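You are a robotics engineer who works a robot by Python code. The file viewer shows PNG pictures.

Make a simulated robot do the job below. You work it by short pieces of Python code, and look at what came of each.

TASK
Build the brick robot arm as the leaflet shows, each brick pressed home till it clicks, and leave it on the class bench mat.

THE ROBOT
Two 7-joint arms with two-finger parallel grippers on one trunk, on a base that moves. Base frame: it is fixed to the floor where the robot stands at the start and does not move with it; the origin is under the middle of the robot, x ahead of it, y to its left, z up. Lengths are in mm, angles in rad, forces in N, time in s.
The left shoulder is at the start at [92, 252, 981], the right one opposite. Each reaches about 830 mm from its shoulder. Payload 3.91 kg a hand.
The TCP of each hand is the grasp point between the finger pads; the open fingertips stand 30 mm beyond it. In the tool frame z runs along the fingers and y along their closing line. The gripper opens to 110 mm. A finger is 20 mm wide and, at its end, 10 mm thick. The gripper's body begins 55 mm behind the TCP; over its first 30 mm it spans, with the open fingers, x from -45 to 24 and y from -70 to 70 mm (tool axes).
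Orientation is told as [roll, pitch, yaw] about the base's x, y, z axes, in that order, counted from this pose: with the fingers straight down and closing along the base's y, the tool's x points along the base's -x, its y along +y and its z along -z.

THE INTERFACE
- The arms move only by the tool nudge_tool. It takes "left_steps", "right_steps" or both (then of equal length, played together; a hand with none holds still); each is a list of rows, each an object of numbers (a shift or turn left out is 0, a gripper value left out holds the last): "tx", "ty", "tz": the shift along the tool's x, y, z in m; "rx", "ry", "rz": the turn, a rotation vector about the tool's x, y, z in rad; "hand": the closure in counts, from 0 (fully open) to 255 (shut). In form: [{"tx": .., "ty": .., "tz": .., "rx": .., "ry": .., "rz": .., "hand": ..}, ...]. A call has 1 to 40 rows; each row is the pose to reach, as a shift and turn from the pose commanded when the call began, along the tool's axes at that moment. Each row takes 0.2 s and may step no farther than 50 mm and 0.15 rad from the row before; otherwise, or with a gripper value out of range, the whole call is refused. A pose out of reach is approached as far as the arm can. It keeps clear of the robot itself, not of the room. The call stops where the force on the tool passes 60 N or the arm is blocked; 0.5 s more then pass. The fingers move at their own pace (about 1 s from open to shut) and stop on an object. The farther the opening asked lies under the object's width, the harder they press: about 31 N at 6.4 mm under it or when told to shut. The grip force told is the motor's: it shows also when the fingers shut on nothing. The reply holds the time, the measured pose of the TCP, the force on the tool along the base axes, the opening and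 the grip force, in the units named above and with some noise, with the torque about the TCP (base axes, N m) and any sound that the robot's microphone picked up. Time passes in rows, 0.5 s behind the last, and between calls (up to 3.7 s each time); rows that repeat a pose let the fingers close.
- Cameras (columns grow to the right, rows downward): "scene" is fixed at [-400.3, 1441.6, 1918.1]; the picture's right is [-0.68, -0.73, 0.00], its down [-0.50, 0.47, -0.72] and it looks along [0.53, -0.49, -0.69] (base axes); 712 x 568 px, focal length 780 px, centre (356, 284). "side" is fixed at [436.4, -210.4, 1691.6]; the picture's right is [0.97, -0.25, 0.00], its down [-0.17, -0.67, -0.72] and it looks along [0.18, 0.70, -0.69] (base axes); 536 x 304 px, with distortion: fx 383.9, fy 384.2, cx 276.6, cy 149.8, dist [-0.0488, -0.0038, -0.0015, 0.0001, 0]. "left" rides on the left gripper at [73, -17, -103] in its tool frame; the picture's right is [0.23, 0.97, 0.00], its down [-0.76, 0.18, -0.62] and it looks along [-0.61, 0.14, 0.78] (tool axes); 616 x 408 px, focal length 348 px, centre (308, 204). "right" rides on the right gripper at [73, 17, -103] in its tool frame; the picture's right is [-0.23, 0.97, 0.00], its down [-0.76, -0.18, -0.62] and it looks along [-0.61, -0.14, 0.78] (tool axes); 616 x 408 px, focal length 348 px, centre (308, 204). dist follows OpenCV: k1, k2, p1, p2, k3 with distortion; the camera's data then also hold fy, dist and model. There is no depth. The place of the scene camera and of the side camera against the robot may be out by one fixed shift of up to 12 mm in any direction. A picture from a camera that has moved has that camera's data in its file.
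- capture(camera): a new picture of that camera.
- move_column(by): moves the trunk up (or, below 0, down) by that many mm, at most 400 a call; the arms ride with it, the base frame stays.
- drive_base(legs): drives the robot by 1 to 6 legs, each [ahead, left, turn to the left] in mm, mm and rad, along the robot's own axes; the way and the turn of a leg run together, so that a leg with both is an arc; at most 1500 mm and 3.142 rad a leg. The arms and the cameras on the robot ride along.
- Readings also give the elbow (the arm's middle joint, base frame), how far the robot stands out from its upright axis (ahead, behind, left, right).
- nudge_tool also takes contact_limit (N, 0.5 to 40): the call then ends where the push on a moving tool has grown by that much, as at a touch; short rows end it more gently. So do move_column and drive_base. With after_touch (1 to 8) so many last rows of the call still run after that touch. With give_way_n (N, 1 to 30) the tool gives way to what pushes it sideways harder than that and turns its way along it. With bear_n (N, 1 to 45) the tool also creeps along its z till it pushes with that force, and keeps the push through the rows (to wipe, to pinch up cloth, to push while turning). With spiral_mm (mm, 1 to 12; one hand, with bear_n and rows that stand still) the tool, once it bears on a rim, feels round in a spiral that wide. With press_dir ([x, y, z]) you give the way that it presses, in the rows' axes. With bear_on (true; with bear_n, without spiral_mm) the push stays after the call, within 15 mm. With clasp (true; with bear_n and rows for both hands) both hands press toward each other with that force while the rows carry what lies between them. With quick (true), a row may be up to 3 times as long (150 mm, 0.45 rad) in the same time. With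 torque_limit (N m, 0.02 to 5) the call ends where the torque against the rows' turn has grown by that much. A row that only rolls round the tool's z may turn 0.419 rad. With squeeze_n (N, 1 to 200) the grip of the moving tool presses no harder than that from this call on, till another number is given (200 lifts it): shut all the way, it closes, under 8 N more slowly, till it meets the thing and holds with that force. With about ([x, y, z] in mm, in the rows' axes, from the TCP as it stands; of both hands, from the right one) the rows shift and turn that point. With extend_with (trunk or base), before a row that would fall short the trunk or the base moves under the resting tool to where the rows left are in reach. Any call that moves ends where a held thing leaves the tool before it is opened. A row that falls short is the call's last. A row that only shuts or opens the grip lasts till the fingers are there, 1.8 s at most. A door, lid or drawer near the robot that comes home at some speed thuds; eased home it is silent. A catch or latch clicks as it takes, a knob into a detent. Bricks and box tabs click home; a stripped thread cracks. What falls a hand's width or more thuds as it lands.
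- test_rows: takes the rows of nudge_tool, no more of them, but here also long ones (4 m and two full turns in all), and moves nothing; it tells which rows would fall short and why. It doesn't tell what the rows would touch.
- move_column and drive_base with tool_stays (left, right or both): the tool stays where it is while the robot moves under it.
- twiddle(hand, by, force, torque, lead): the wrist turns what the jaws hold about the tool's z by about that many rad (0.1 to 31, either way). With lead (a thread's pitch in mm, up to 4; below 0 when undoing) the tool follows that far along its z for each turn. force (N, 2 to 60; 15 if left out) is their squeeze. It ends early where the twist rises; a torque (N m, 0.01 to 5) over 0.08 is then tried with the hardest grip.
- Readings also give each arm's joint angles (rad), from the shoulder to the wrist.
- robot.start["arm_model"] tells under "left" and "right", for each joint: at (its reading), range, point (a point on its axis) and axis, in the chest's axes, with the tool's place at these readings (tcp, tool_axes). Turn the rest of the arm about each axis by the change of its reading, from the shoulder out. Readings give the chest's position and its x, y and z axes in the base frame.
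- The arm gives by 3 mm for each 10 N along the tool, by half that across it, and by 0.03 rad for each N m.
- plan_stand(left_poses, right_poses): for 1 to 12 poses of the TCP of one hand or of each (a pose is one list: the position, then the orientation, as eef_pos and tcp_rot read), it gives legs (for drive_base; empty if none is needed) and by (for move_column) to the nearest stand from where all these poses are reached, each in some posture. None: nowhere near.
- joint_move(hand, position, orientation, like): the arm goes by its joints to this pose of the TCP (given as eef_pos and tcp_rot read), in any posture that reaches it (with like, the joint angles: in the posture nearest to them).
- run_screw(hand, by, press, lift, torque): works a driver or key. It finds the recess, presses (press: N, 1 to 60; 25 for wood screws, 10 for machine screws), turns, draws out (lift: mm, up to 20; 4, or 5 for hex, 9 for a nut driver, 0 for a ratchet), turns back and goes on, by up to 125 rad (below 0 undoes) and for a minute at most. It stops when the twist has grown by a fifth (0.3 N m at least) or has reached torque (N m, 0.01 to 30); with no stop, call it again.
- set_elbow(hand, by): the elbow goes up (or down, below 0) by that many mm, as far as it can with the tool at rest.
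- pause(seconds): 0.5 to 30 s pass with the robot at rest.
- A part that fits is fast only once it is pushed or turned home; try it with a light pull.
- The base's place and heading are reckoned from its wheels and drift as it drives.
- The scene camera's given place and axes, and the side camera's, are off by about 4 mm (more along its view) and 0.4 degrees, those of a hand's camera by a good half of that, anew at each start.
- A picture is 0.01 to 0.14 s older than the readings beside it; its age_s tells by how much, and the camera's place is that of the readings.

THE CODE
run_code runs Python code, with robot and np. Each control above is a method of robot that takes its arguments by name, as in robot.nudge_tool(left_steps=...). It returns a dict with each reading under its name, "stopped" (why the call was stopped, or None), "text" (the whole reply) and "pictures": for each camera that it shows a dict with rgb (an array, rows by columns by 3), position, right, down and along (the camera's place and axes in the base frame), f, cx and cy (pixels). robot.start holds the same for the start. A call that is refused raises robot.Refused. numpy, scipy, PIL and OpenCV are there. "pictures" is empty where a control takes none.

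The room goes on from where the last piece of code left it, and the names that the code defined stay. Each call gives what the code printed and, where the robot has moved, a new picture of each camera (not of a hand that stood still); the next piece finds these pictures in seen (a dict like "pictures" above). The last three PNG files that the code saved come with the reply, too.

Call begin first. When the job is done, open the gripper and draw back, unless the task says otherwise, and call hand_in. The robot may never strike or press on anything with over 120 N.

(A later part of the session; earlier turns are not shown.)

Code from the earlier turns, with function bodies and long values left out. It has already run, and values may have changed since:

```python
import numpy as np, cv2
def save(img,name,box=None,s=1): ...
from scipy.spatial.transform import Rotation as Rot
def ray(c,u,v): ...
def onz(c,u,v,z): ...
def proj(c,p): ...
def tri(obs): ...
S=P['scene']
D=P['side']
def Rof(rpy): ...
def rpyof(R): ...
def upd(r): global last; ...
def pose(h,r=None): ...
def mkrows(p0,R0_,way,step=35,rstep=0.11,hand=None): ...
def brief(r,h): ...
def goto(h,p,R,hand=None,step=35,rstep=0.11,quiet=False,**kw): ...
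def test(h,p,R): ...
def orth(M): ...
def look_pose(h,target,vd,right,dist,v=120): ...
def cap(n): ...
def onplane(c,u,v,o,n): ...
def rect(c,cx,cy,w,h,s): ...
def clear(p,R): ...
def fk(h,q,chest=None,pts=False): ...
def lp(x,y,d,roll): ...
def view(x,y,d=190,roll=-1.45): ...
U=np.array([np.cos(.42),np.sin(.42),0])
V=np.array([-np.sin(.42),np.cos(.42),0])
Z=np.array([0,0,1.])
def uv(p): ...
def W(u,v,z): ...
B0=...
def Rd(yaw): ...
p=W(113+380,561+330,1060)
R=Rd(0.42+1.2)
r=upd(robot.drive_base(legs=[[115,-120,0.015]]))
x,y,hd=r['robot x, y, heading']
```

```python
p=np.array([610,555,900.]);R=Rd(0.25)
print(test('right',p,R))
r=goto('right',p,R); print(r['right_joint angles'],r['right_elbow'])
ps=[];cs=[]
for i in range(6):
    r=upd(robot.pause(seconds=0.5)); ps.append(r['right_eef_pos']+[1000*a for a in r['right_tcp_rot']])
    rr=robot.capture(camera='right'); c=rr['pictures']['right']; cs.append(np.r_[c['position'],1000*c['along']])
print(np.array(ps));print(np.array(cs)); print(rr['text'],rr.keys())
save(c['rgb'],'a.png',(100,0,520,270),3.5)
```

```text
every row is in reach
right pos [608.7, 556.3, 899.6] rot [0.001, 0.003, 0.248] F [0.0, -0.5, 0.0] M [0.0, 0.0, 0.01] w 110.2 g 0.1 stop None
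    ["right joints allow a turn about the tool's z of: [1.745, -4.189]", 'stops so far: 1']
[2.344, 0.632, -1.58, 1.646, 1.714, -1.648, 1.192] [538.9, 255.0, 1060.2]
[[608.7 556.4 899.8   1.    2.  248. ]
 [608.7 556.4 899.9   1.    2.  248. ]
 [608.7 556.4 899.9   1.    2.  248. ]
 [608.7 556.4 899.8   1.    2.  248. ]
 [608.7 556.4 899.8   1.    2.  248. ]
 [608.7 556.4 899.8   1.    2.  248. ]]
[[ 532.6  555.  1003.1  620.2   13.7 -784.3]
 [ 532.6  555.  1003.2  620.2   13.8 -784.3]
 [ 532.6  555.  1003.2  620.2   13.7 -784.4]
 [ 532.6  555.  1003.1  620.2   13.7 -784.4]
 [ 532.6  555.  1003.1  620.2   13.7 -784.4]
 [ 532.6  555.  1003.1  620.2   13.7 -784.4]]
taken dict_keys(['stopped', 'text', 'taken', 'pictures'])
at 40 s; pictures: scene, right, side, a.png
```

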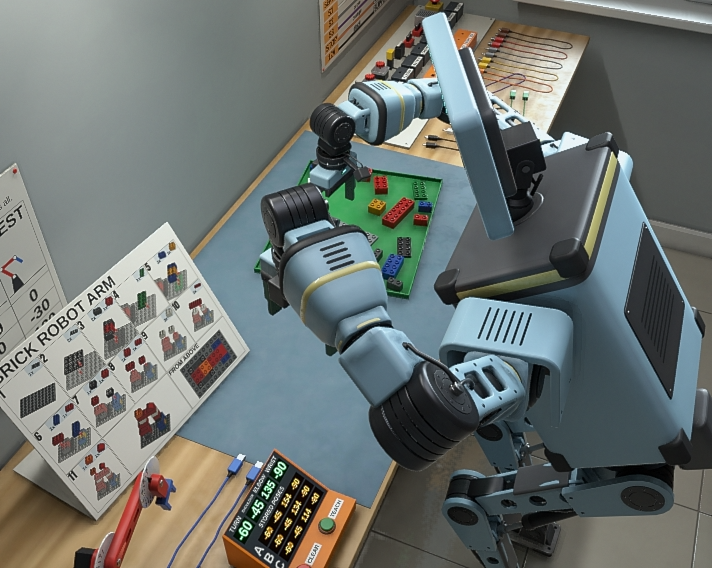

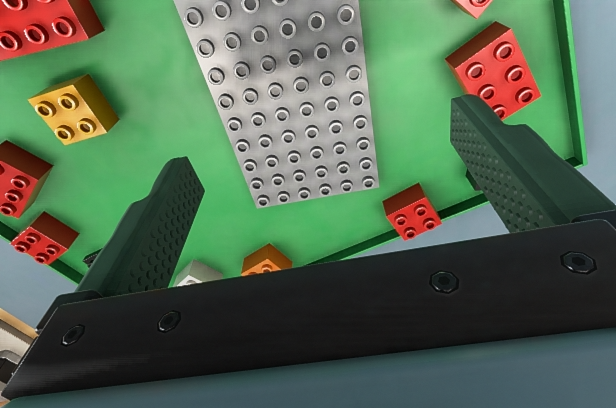

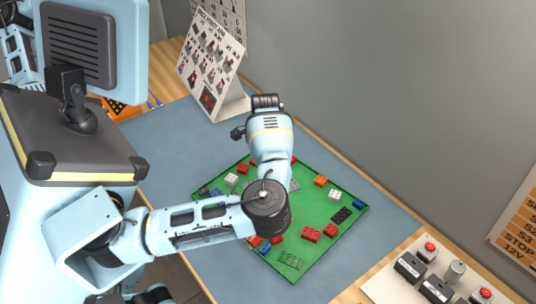

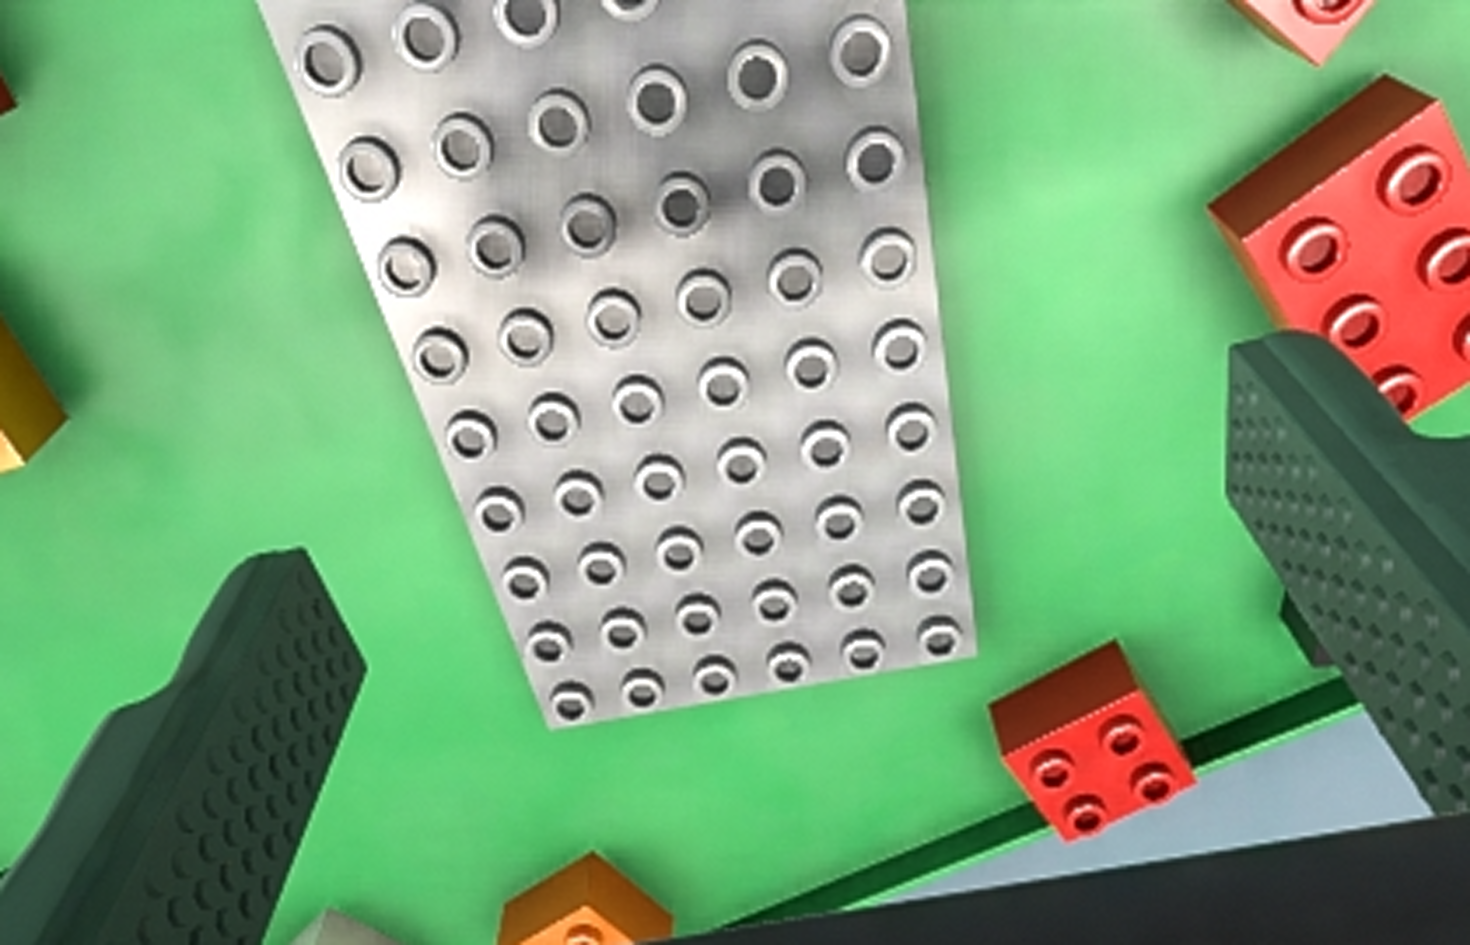

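```python
def snap(h,n=2):
    r=upd(robot.pause(seconds=0.5))
    cs=[cap(h) for i in range(n)]
    c=dict(cs[-1]); c['rgb']=np.mean([k['rgb'] for k in cs],0).round().astype(np.uint8)
    c['tp'],c['tR']=pose(h); c['h']=h; c['w']=r[h+'_width']
    return c
CV=[snap('right')]
ctr=np.array([609.5,555,0])
for yaw,z,back in[(0.25,850,15),(-0.5,870,20),(-1.3,850,5),(-1.3,920,35),(-2.1,870,20),(-2.9,850,15),(-2.9,930,45),(-3.6,880,25)]:
    R=Rd(yaw); p=ctr+Z*z+R[:,0]*back
    t=test('right',p,R)
    if 'every' not in t: print(yaw,z,t); continue
    r=goto('right',p,R); print(r['right_joint angles'])
    CV.append(snap('right'))
def mosaic(ims,nc):
    while len(ims)%nc: ims=ims+[np.zeros_like(ims[0])]
    return np.vstack([np.hstack(ims[i:i+nc]) for i in range(0,len(ims),nc)])
save(mosaic([c['rgb'][:300] for c in CV],3),'a.png')
```

```text
right pos [596.1, 548.2, 849.5] rot [0.001, 0.002, 0.248] F [0.2, 0.3, 0.4] M [0.0, 0.01, -0.01] w 110.2 g 0.0 stop None
    ["right joints allow a turn about the tool's z of: [1.745, -4.189]", 'stops so far: 1']
[2.286, 0.667, -1.637, 1.735, 1.655, -1.555, 1.236]
right pos [591.5, 565.0, 870.8] rot [-0.001, -0.003, -0.503] F [0.0, 0.1, -0.7] M [0.01, 0.0, 0.05] w 110.2 g 0.0 stop None
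    ["right joints allow a turn about the tool's z of: [1.047, -4.887]", 'stops so far: 1']
[2.347, 0.62, -1.642, 1.71, 1.702, -1.578, 2.011]
right pos [609.6, 559.5, 849.3] rot [-0.001, -0.005, -1.302] F [0.1, 0.4, -0.2] M [0.04, 0.01, 0.02] w 110.2 g 0.1 stop None
    ["right joints allow a turn about the tool's z of: [0.175, -5.76]", 'stops so far: 1']
[2.346, 0.625, -1.686, 1.663, 1.695, -1.539, 2.754]
right pos [598.4, 588.6, 920.4] rot [0.002, 0.006, -1.299] F [-0.2, -0.2, 0.0] M [0.01, 0.02, -0.01] w 110.2 g 0.0 stop None
    ["right joints allow a turn about the tool's z of: [0.175, -5.76]", 'stops so far: 1']
[2.431, 0.538, -1.602, 1.583, 1.782, -1.655, 2.775]
-2.1 870 right hand would fall short: row 7, 8 (row 7: joint 1, 3, 7 at its end (1 is at the shoulder); short by 5.0 mm and 0.07 rad; another posture of the arm reaches the last pose; with extend_with the robot looks for a place from which the rows are in reach)
-2.9 850 right hand would fall short: row 7, 8, 9, 10, 11, 12, 13, 14, 15 (row 7: joint 1, 3, 7 at its end (1 is at the shoulder); short by 6.0 mm and 0.14 rad; another posture of the arm reaches the last pose; with extend_with the robot looks for a place from which the rows are in reach)
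-2.9 930 right hand would fall short: row 7, 8, 9, 10, 11, 12, 13, 14, 15 (row 7: joint 1, 7 at its end (1 is at the shoulder); short by 3.0 mm and 0.122 rad; another posture of the arm reaches the last pose; with extend_with the robot looks for a place from which the rows are in reach)
-3.6 880 right hand would fall short: row 6, 7, 8, 9, 10, 11, 12, 13, 14, 15, 16, 17, 18, 19, 20, 21 (row 6: joint 1, 7 at its end (1 is at the shoulder); short by 2.0 mm and 0.087 rad; another posture of the arm reaches the last pose; with extend_with the robot looks for a place from which the rows are in reach)
at 48 s; pictures: scene, right, side, a.png
```

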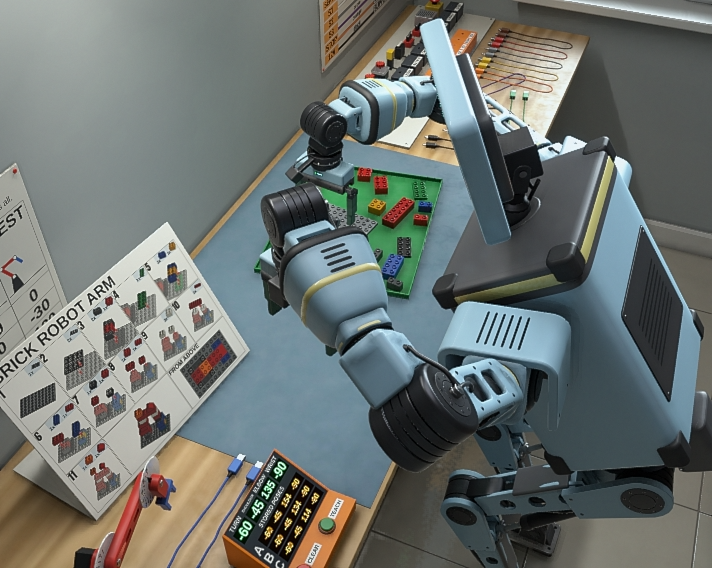

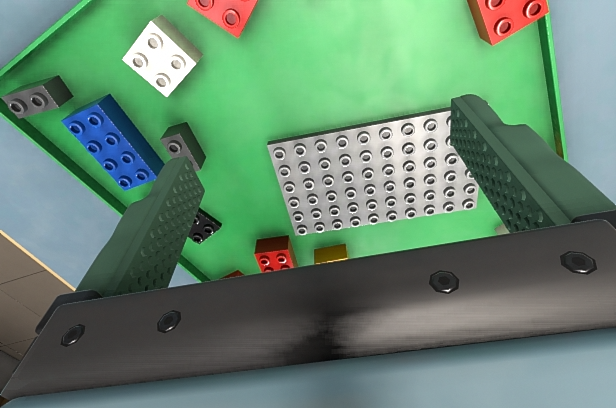

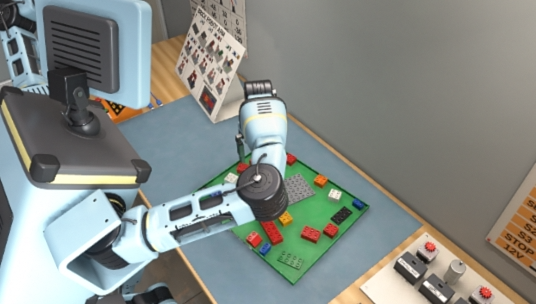

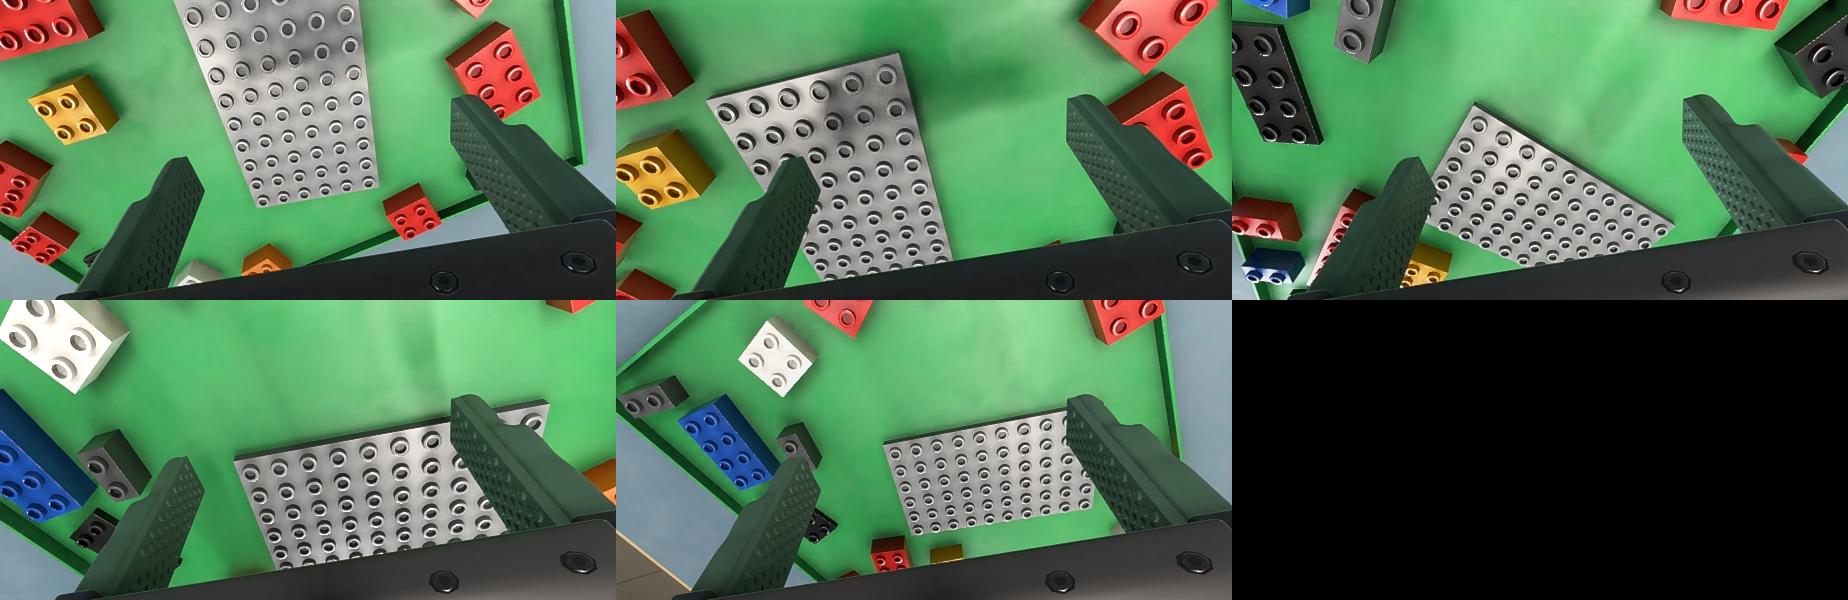

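```python
ctr=np.array([612,548,0])
for yaw,z,back in[(0.25,940,15),(1.0,870,10),(1.8,850,-5),(1.8,910,10),(2.6,870,10),(3.4,850,5),(3.4,920,5),(4.0,870,5)]:
    R=Rd(yaw); p=ctr+Z*z+R[:,0]*back
    t=test('right',p,R)
    if 'every' not in t: print(yaw,z,t); continue
    r=goto('right',p,R,quiet=True); print(r['right_joint angles'],r['stopped'])
    CV.append(snap('right'))
save(mosaic([c['rgb'][:300] for c in CV[5:]],3),'a.png')
```

```text
[2.396, 0.653, -1.492, 1.672, 1.761, -1.759, 1.21] None
[2.253, 0.681, -1.51, 1.71, 1.639, -1.663, 0.456] None
[2.225, 0.654, -1.531, 1.674, 1.611, -1.627, -0.358] None
[2.307, 0.675, -1.468, 1.663, 1.677, -1.74, -0.377] None
[2.262, 0.66, -1.504, 1.648, 1.641, -1.681, -1.187] None
[2.215, 0.653, -1.503, 1.658, 1.597, -1.655, -1.97] None
[2.311, 0.63, -1.445, 1.616, 1.681, -1.766, -1.972] None
[2.218, 0.646, -1.461, 1.646, 1.611, -1.693, -2.58] None
at 67 s; pictures: scene, right, side, a.png
```

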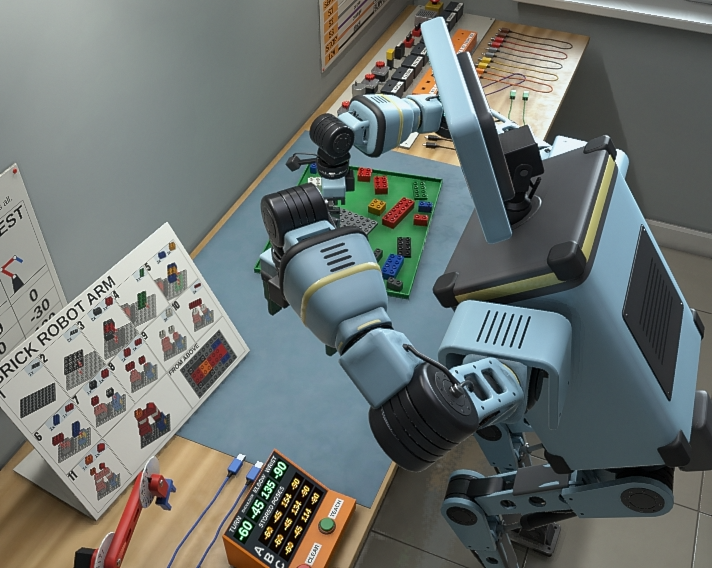

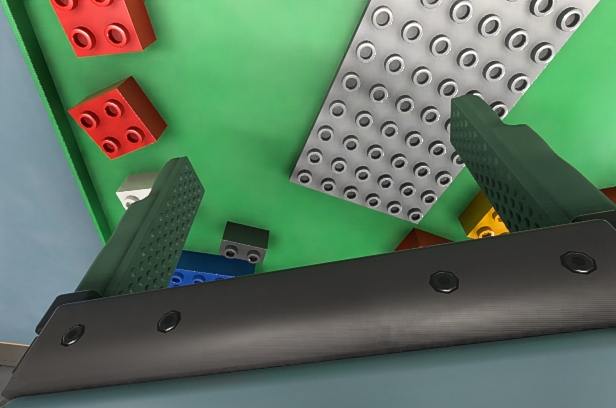

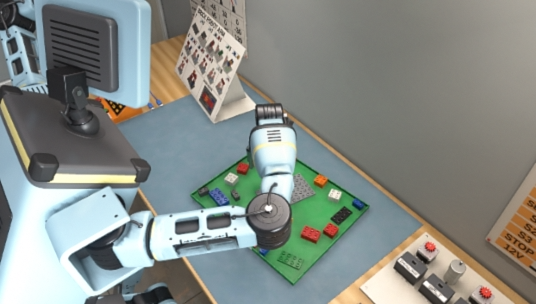

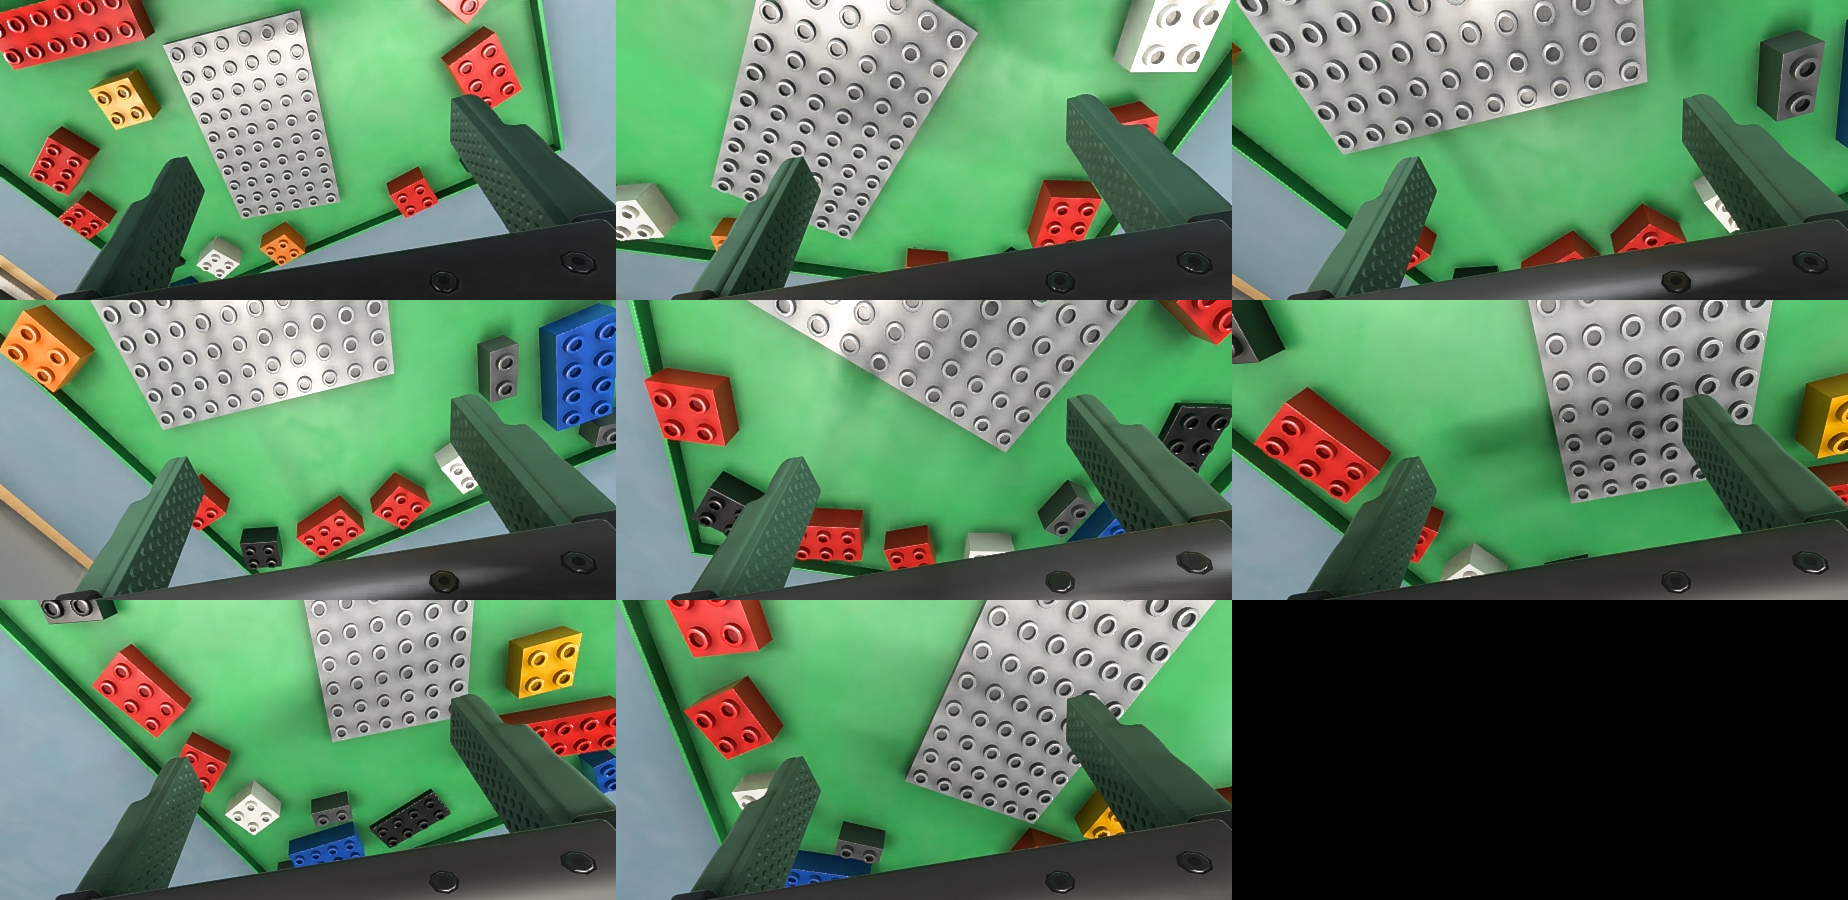

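```python
a=tri([(CV[5],241,218),(CV[0],257.5,208.5),(CV[7],111,154),(CV[8],163,129.5)]);print(a)
b=tri([(CV[5],340,201),(CV[0],379,187),(CV[3],549,99.5),(CV[2],441,222)]);print(b)
c_=tri([(CV[5],300,11),(CV[6],361,33),(CV[9],389,152),(CV[12],290,180),(CV[10],339,202)]);print(c_)
d=tri([(CV[5],163,44),(CV[1],91,99),(CV[12],419,224)]);print(d)
print([np.linalg.norm(x[0]-y[0]) for x,y in((a,b),(b,c_),(c_,d),(d,a))])
save(np.hstack([CV[1]['rgb'][110:220,0:130],CV[3]['rgb'][0:110,0:130]]),'a.png',None,6)
save(CV[3]['rgb'],'b.png',(225,110,425,220),7)
```

```text
(array([659.66, 520.47, 878.25]), [17.0, 22.6, 1.0, 15.6])
(array([675.32, 587.71, 834.28]), [19.8, 23.9, 14.1, 3.1])
(array([564.29, 533.14, 790.9 ]), [4.2, 3.9, 3.2, 4.3, 2.8])
(array([589.27, 440.79, 787.55]), [2.3, 2.8, 4.9])
[np.float64(81.85634745840048), np.float64(131.0970707917099), np.float64(95.72749324653672), np.float64(139.75795448745288)]
at 67 s; pictures: a.png, b.png
```

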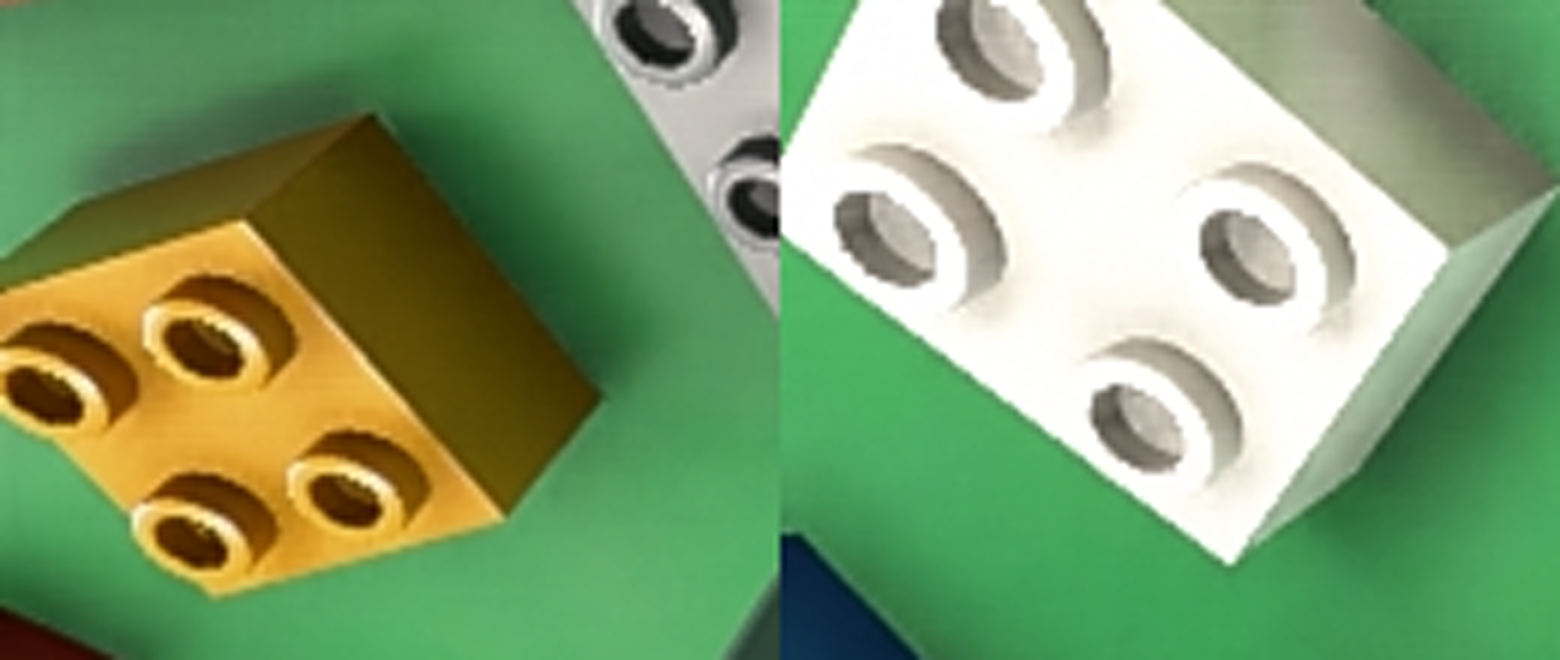

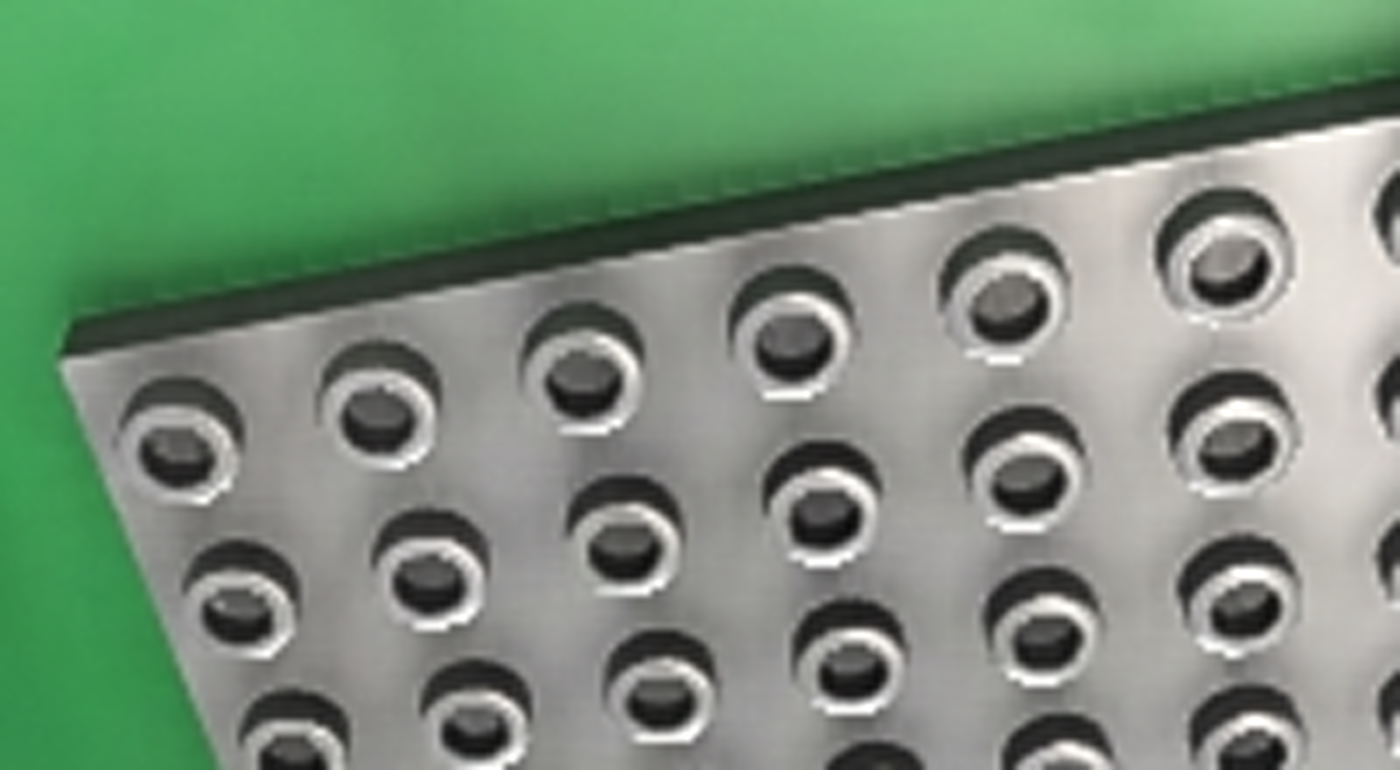

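```python
for nm,obs in dict(a=[(5,241,218),(0,257.5,208.5)],b=[(5,340,201),(0,379,187),(3,549,99.5),(2,441,222),(7,111,154),(8,163,129.5)],c=[(5,300,11),(6,361,33),(9,389,152),(12,290,180),(10,339,202),(1,283,53),(3,234,161),(4,267,142),(7,415,81)],d=[(5,163,44),(1,91,99),(12,419,224)]).items():
    for i,u,v in obs: print(nm,i,onz(CV[i],u,v,790),CV[i]['position'],CV[i]['tp'],CV[i]['age_s'])
```

```text
a 5 [742.82 482.12 790.  ] [ 522.9  542.9 1044. ] [598.6 542.9 939. ] 0.132
a 0 [706.3  518.97 790.  ] [ 532.6  555.  1003.1] [608.7 556.4 899.8] 0.139
b 5 [719.46 575.73 790.  ] [ 522.9  542.9 1044. ] [598.6 542.9 939. ] 0.132
b 0 [683.86 611.84 790.  ] [ 532.6  555.  1003.1] [608.7 556.4 899.8] 0.139
b 3 [723.04 575.24 790.  ] [605.2 635.7 951.5] [609.5 559.7 849.4] 0.132
b 2 [717.66 575.84 790.  ] [533.2 614.7 972.8] [591.1 564.9 870.7] 0.141
b 7 [716.58 573.53 790.  ] [610.3 476.9 953.4] [610.5 552.2 850.4] 0.113
b 8 [716.76 572.18 790.  ] [ 614.   461.3 1013.4] [615.8 536.2 909.9] 0.117
c 5 [564.71 537.29 790.  ] [ 522.9  542.9 1044. ] [598.6 542.9 939. ] 0.132
c 6 [562.11 536.68 790.  ] [550.8 489.8 973.6] [605.9 542.1 870.2] 0.122
c 9 [561.17 531.19 790.  ] [672.8 492.7 973.5] [619.2 543.8 871.5] 0.125
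c 12 [567.85 530.96 790.  ] [677.1 595.4 973. ] [616.1 550.6 870.8] 0.11
c 10 [564.48 530.33 790.  ] [690.8 552.4 951.1] [618.  549.4 848.9] 0.116
c 1 [564.5  538.06 790.  ] [520.4 547.6 952. ] [596.9 548.6 849.9] 0.127
c 3 [568.99 534.13 790.  ] [605.2 635.7 951.5] [609.5 559.7 849.4] 0.132
c 4 [567.95 536.71 790.  ] [ 593.9  663.6 1024.2] [598.2 588.8 920.6] 0.12
c 7 [559.97 534.02 790.  ] [610.3 476.9 953.4] [610.5 552.2 850.4] 0.113
d 5 [587.02 443.74 790.  ] [ 522.9  542.9 1044. ] [598.6 542.9 939. ] 0.132
d 1 [587.27 445.57 790.  ] [520.4 547.6 952. ] [596.9 548.6 849.9] 0.127
d 12 [590.95 436.85 790.  ] [677.1 595.4 973. ] [616.1 550.6 870.8] 0.11
at 67 s; pictures: none, as the robot has not moved
```

```python
def topview(c,z,x0,x1,y0,y1,s):
    X,Y=np.meshgrid(x0+(np.arange(int((x1-x0)*s))+.5)/s,y1-(np.arange(int((y1-y0)*s))+.5)/s)
    uv_=proj(c,np.stack([X,Y,0*X+z],-1).reshape(-1,3)).reshape(X.shape+(2,)).astype(np.float32)-.5
    return cv2.remap(c['rgb'],uv_[...,0],uv_[...,1],cv2.INTER_CUBIC)
save(np.hstack([topview(CV[i],795,450,850,330,730,1.8) for i in (0,5)]),'a.png')
p0,Rr=pose('right')
r=goto('right',np.array([612,548,960.]),Rd(2.2),quiet=True)
r=goto('right',W(640,-60,1020),Rd(1.2))
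save(np.hstack([D['rgb'][130:295,180:380],cap('side')['rgb'][130:295,180:380]]),'b.png',None,4)
```

```text
right pos [609.7, 228.2, 1013.4] rot [0.002, 0.0, 1.265] F [-0.3, 0.5, 0.5] M [-0.03, 0.0, 0.02] w 110.2 g 0.0 stop None
    ['right hand out of reach, approached as far as the arm can: row 10 (row 10: joint 1, 6 at its end (1 is at the shoulder); short by 23.0 mm and 0.07 rad)', "right joints allow a turn about the tool's z of: [3.316, -2.618]", 'stops so far: 1']
at 73 s; pictures: scene, right, side, a.png, b.png
```

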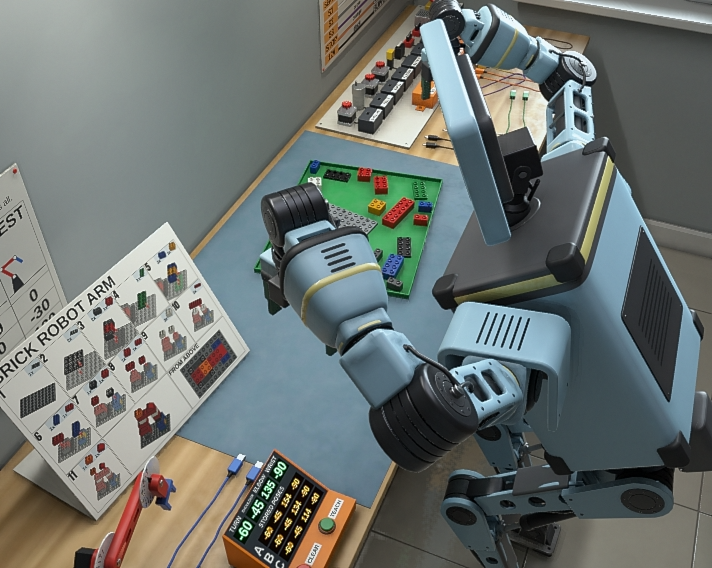

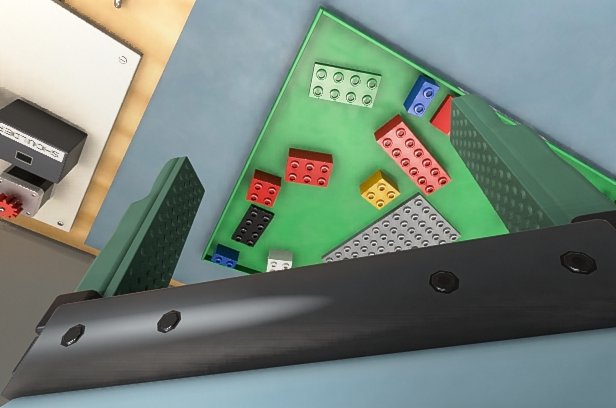

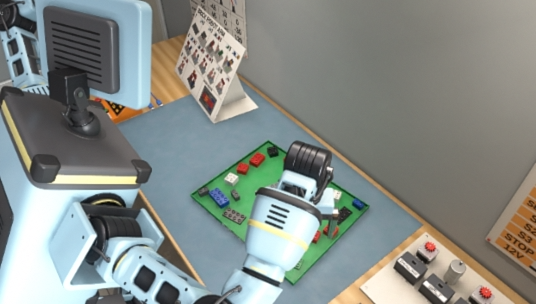

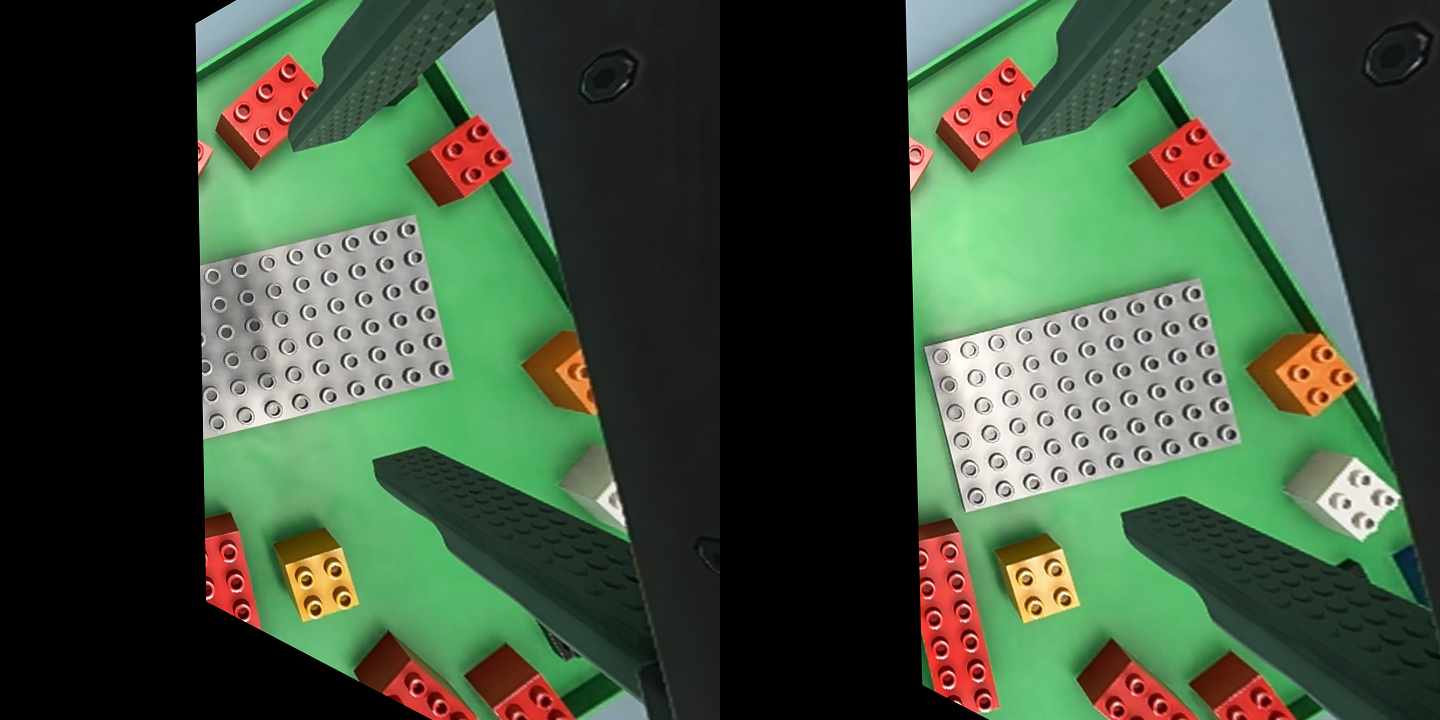

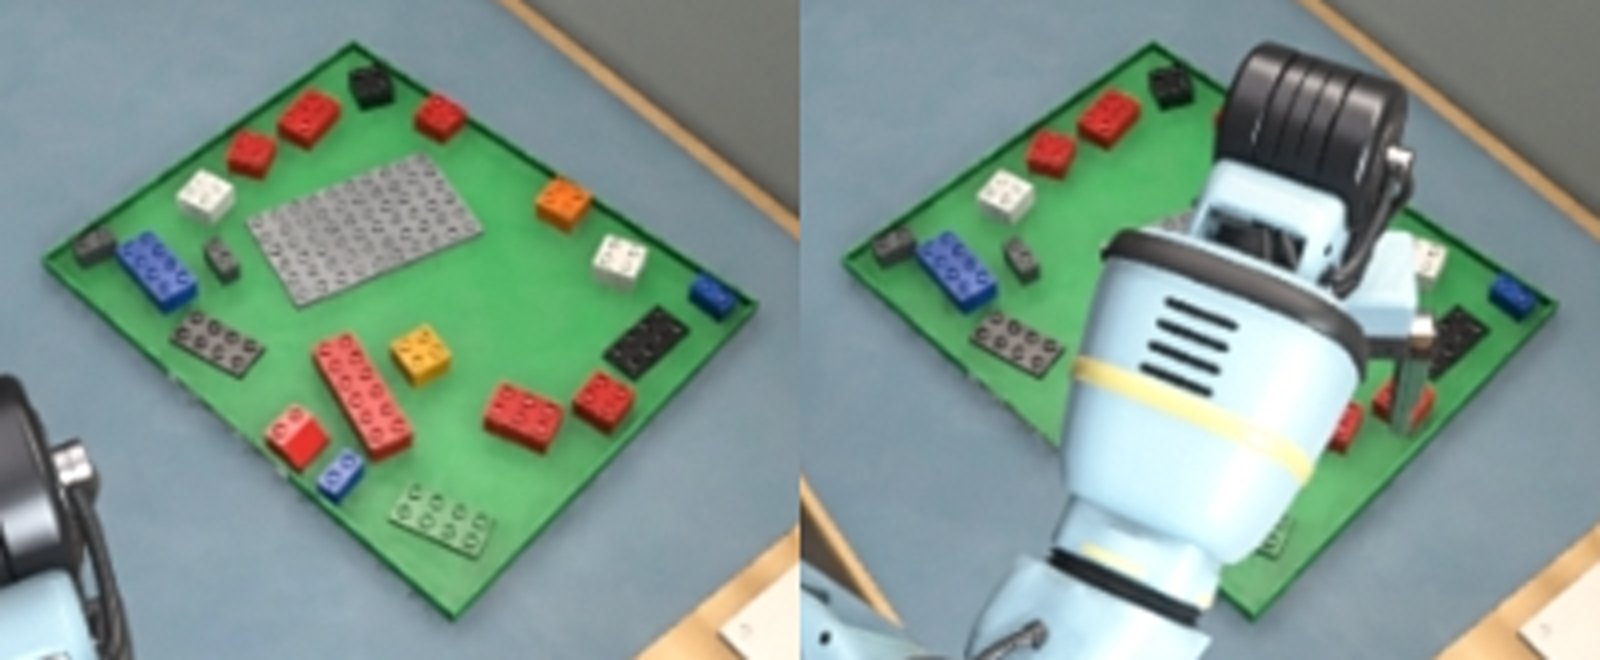

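```python
from scipy.optimize import least_squares
from scipy.ndimage import map_coordinates, gaussian_filter
G=dict(P=16.,g=0.3,ro=4.7,ri=3.0,hs=3.4,hb=19.2,hp=6.4)
CORR={'right':np.zeros(7),'left':np.zeros(7)}
def camT(c,corr=None):
    k=CORR[c['h']] if corr is None else corr
    if '_R' not in c: c['_R']=orth(np.stack([c['right'],c['down'],c['along']],1))
    Rc=c['_R']
    return np.array(c['position'])+Rc@k[:3],Rc@Rot.from_rotvec(k[3:6]).as_matrix(),c['f']*(1+k[6])
def cc(c):
    o,R,f=camT(c); d=dict(c); d.update(position=o,right=R[:,0],down=R[:,1],along=R[:,2],f=f); return d
def prj(T,p):
    q=(p-T[0])@T[1]; return np.stack([307.5+T[2]*q[:,0]/q[:,2],203.5+T[2]*q[:,1]/q[:,2]],1)
def ph(part,g=None): g=g or G; return g['hp'] if part[2]=='p' else g['hb']
_EC={}
def edges(part,g=None,ns=16):
    g=g or G; key=(part,tuple(g.values()))
    if key in _EC: return _EC[key]
    nx,ny,k=part; a=(nx*g['P']-g['g'])/2; b=(ny*g['P']-g['g'])/2; h=ph(part,g)
    pts=[];tan=[];n1=[];n2=[];ty=[]
    def line(p,q,na,nb,n,t):
        p=np.array(p,float);q=np.array(q,float);d=(q-p)/np.linalg.norm(q-p)
        for s in (np.arange(n)+1)/(n+1): pts.append(p+(q-p)*s);tan.append(d);n1.append(na);n2.append(nb);ty.append(t)
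    up=(0,0,1)
    if k!='s':
        for s in(-1,1):
            line((-a,s*b,h),(a,s*b,h),up,(0,s,0),nx*8,0); line((s*a,-b,h),(s*a,b,h),up,(s,0,0),ny*8,0)
            line((-a,s*b,0),(a,s*b,0),(0,s,0),(0,s,0),nx*8,1); line((s*a,-b,0),(s*a,b,0),(s,0,0),(s,0,0),ny*8,1)
            for t in(-1,1): line((s*a,t*b,0),(s*a,t*b,h),(s,0,0),(0,t,0),9 if k=='b' else 2,2)
    else:
        lip=3.4; sn=(.707,0,.707)
        for s in(-1,1):
            line((-a,s*b,h),(0,s*b,h),up,(0,s,0),8,0); line((0,s*b,h),(a,s*b,lip),sn,(0,s,0),10,0)
            line((-a,s*b,0),(a,s*b,0),(0,s,0),(0,s,0),16,1); line((s*a,-b,0),(s*a,b,0),(s,0,0),(s,0,0),16,1)
            line((-a,s*b,0),(-a,s*b,h),(-1,0,0),(0,s,0),9,2)
        line((-a,-b,h),(-a,b,h),up,(-1,0,0),16,0);line((0,-b,h),(0,b,h),up,sn,16,0)
    for i in range(nx if k!='s' else 1):
        for j in range(ny):
            cx,cy=(i-(nx-1)/2)*g['P'],(j-(ny-1)/2)*g['P']
            for th in np.arange(ns)*2*np.pi/ns:
                rd=np.array([np.cos(th),np.sin(th),0]);tt=(-rd[1],rd[0],0)
                for r_,z,nn,t in((g['ro'],h+g['hs'],up,3),(g['ri'],h+g['hs'],up,4),(g['ro'],h,rd,5)):
                    pts.append(np.array([cx,cy,z])+r_*rd);tan.append(tt);n1.append(nn);n2.append(nn);ty.append(t)
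    if len(_EC)>200:_EC.clear()
    _EC[key]=tuple(np.array(x,float) for x in(pts,tan,n1,n2,ty)); return _EC[key]
def Rz(a): return Rot.from_rotvec([0,0,a]).as_matrix()
def hitbox(o,pts,bp,bR,lo,hi):
    oo=(o-bp)@bR; d=(pts-bp)@bR-oo
    with np.errstate(divide='ignore',invalid='ignore'):
        t1=(lo-oo)/d;t2=(hi-oo)/d
    tn=np.minimum(t1,t2).max(1);tf=np.maximum(t1,t2).min(1)
    return (tn<tf)&(tn<0.998)&(tf>0)
def fingerboxes(c):
    w=c['w']/2; out=[]
    for s in(-1,1):
        for z0,z1,t,hx in((15,31,13,11.5),(-60,15,22,12.5)):
            ys=sorted([s*(w-0.7),s*(w+t)]); out.append((c['tp'],c['tR'],np.array([-hx,ys[0],z0]),np.array([hx,ys[1],z1])))
    return out
def pbox(part,p,R,grow=0.):
    a=part[0]*8-0.25+grow;b=part[1]*8-0.25+grow
    return (p,R,np.array([-a,-b,0.1]),np.array([a,b,ph(part)-0.1+grow]))
def bodymask(c,uv_):
    u=uv_[:,0] if c['h']=='right' else 615-uv_[:,0]
    return uv_[:,1]<(297-(u-100)*0.150)-6
def visible(c,T,P_,n1,n2,occ):
    v=T[0]-P_; v/=np.linalg.norm(v,axis=1)[:,None]
    m=np.maximum((n1*v).sum(1),(n2*v).sum(1))>0.12
    uv_=prj(T,P_); m&=(uv_[:,0]>3)&(uv_[:,0]<612)&(uv_[:,1]>3)&bodymask(c,uv_)&((P_-T[0])@T[1][:,2]>20)
    for b in occ: m&=~hitbox(T[0],P_,*b)
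    return m
def imf(c,sig=0.6):
    k='_im%.1f'%sig
    if k not in c: c[k]=gaussian_filter((c['rgb']/255.)**0.75*255,(sig,sig,0)).astype(np.float32)
    return c[k]
def samp(im,xy): return cv2.remap(im,xy[...,0].astype(np.float32),xy[...,1].astype(np.float32),cv2.INTER_CUBIC,borderMode=cv2.BORDER_REPLICATE)
def normals(T,P_,tan):
    a=prj(T,P_);b=prj(T,P_+0.1*tan);d=b-a;d/=np.linalg.norm(d,axis=1)[:,None]+1e-9
    return a,np.stack([-d[:,1],d[:,0]],1)
def measure(c,T,P_,tan,rng):
    a,n=normals(T,P_,tan); s=np.arange(-rng-.5,rng+.51,0.25)
    pr=samp(imf(c),a[:,None,:]+s[None,:,None]*n[:,None,:])
    g=np.linalg.norm(pr[:,4:]-pr[:,:-4],axis=2); s=s[2:-2]
    pk=np.zeros_like(g,bool); pk[:,1:-1]=(g[:,1:-1]>=g[:,:-2])&(g[:,1:-1]>g[:,2:])
    sc=g*pk*np.exp(-.5*(s/(rng*.7))**2); i=np.clip(sc.argmax(1),1,len(s)-2); k=np.arange(len(i))
    y0,y1,y2=g[k,i-1],g[k,i],g[k,i+1]; off=s[i]+.25*np.clip(.5*(y0-y2)/(y0-2*y1+y2-1e-9),-1,1)
    w=np.clip((y1-6)/30,0,1)*(sc.max(1)>0)
    return a+off[:,None]*n,n,w
def draw(c,T,P_,box=None,s=4,im=None,col=(255,0,255)):
    if im is None: im=cv2.resize(c['rgb'],None,fx=s,fy=s,interpolation=cv2.INTER_CUBIC)
    for u,v in (prj(T,P_)+.5)*s-.5: cv2.circle(im,(int(round(u)),int(round(v))),1,col,-1)
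    return im if box is None else im[box[1]*s:box[3]*s,box[0]*s:box[2]*s]
BASE=(10,6,'p')
def vispts(c,part,p,R,occ=()):
    T=camT(c);e=edges(part);P_=p+e[0]@R.T
    m=visible(c,T,P_,e[2]@R.T,e[3]@R.T,fingerboxes(c)+list(occ)); return m,P_
# first guess from corners with camera correction
obs=[(5,241,218,(1,-1)),(5,340,201,(1,1)),(3,549,99.5,(1,1)),(2,441,222,(1,1)),(7,111,154,(1,1)),(8,163,129.5,(1,1))]+[(i,u,v,(-1,1)) for i,u,v in [(5,300,11),(6,361,33),(9,389,152),(12,290,180),(10,339,202),(1,283,53),(3,234,161),(4,267,142),(7,415,81)]]+[(i,u,v,(-1,-1)) for i,u,v in [(5,163,44),(1,91,99),(12,419,224)]]
def f0(x):
    k=np.r_[x[4:10],0];res=[]
    for i,u,v,(a,b) in obs:
        res+=list(prj(camT(CV[i],k),(x[:3]+Rz(x[3])@np.array([a*79.85,b*47.85,0]))[None])[0]-[u-.5,v-.5])
    return np.r_[res,x[4:7]/3,x[7:10]/.005]
s0=least_squares(f0,np.r_[653,510,790,.25,np.zeros(6)],x_scale=[1,1,1,.01,1,1,1,.01,.01,.01]);print(s0.x[:7],s0.x[7:]*1000,np.abs(s0.fun).max())
CORR['right'][:6]=s0.x[4:]
bp=s0.x[:3]-Z*6.4;byaw=s0.x[3]
ims=[]
for i in(3,10):
    m,P_=vispts(CV[i],BASE,bp,Rz(byaw));ims.append(draw(CV[i],camT(CV[i]),P_[m],(200,0,600,290),2))
save(np.hstack(ims),'a.png')
```

```text
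[653.82 507.25 790.46   0.25  -5.57   0.1    0.17] [-2.3   7.24  4.54] 3.157012293328819
at 73 s; pictures: a.png
```

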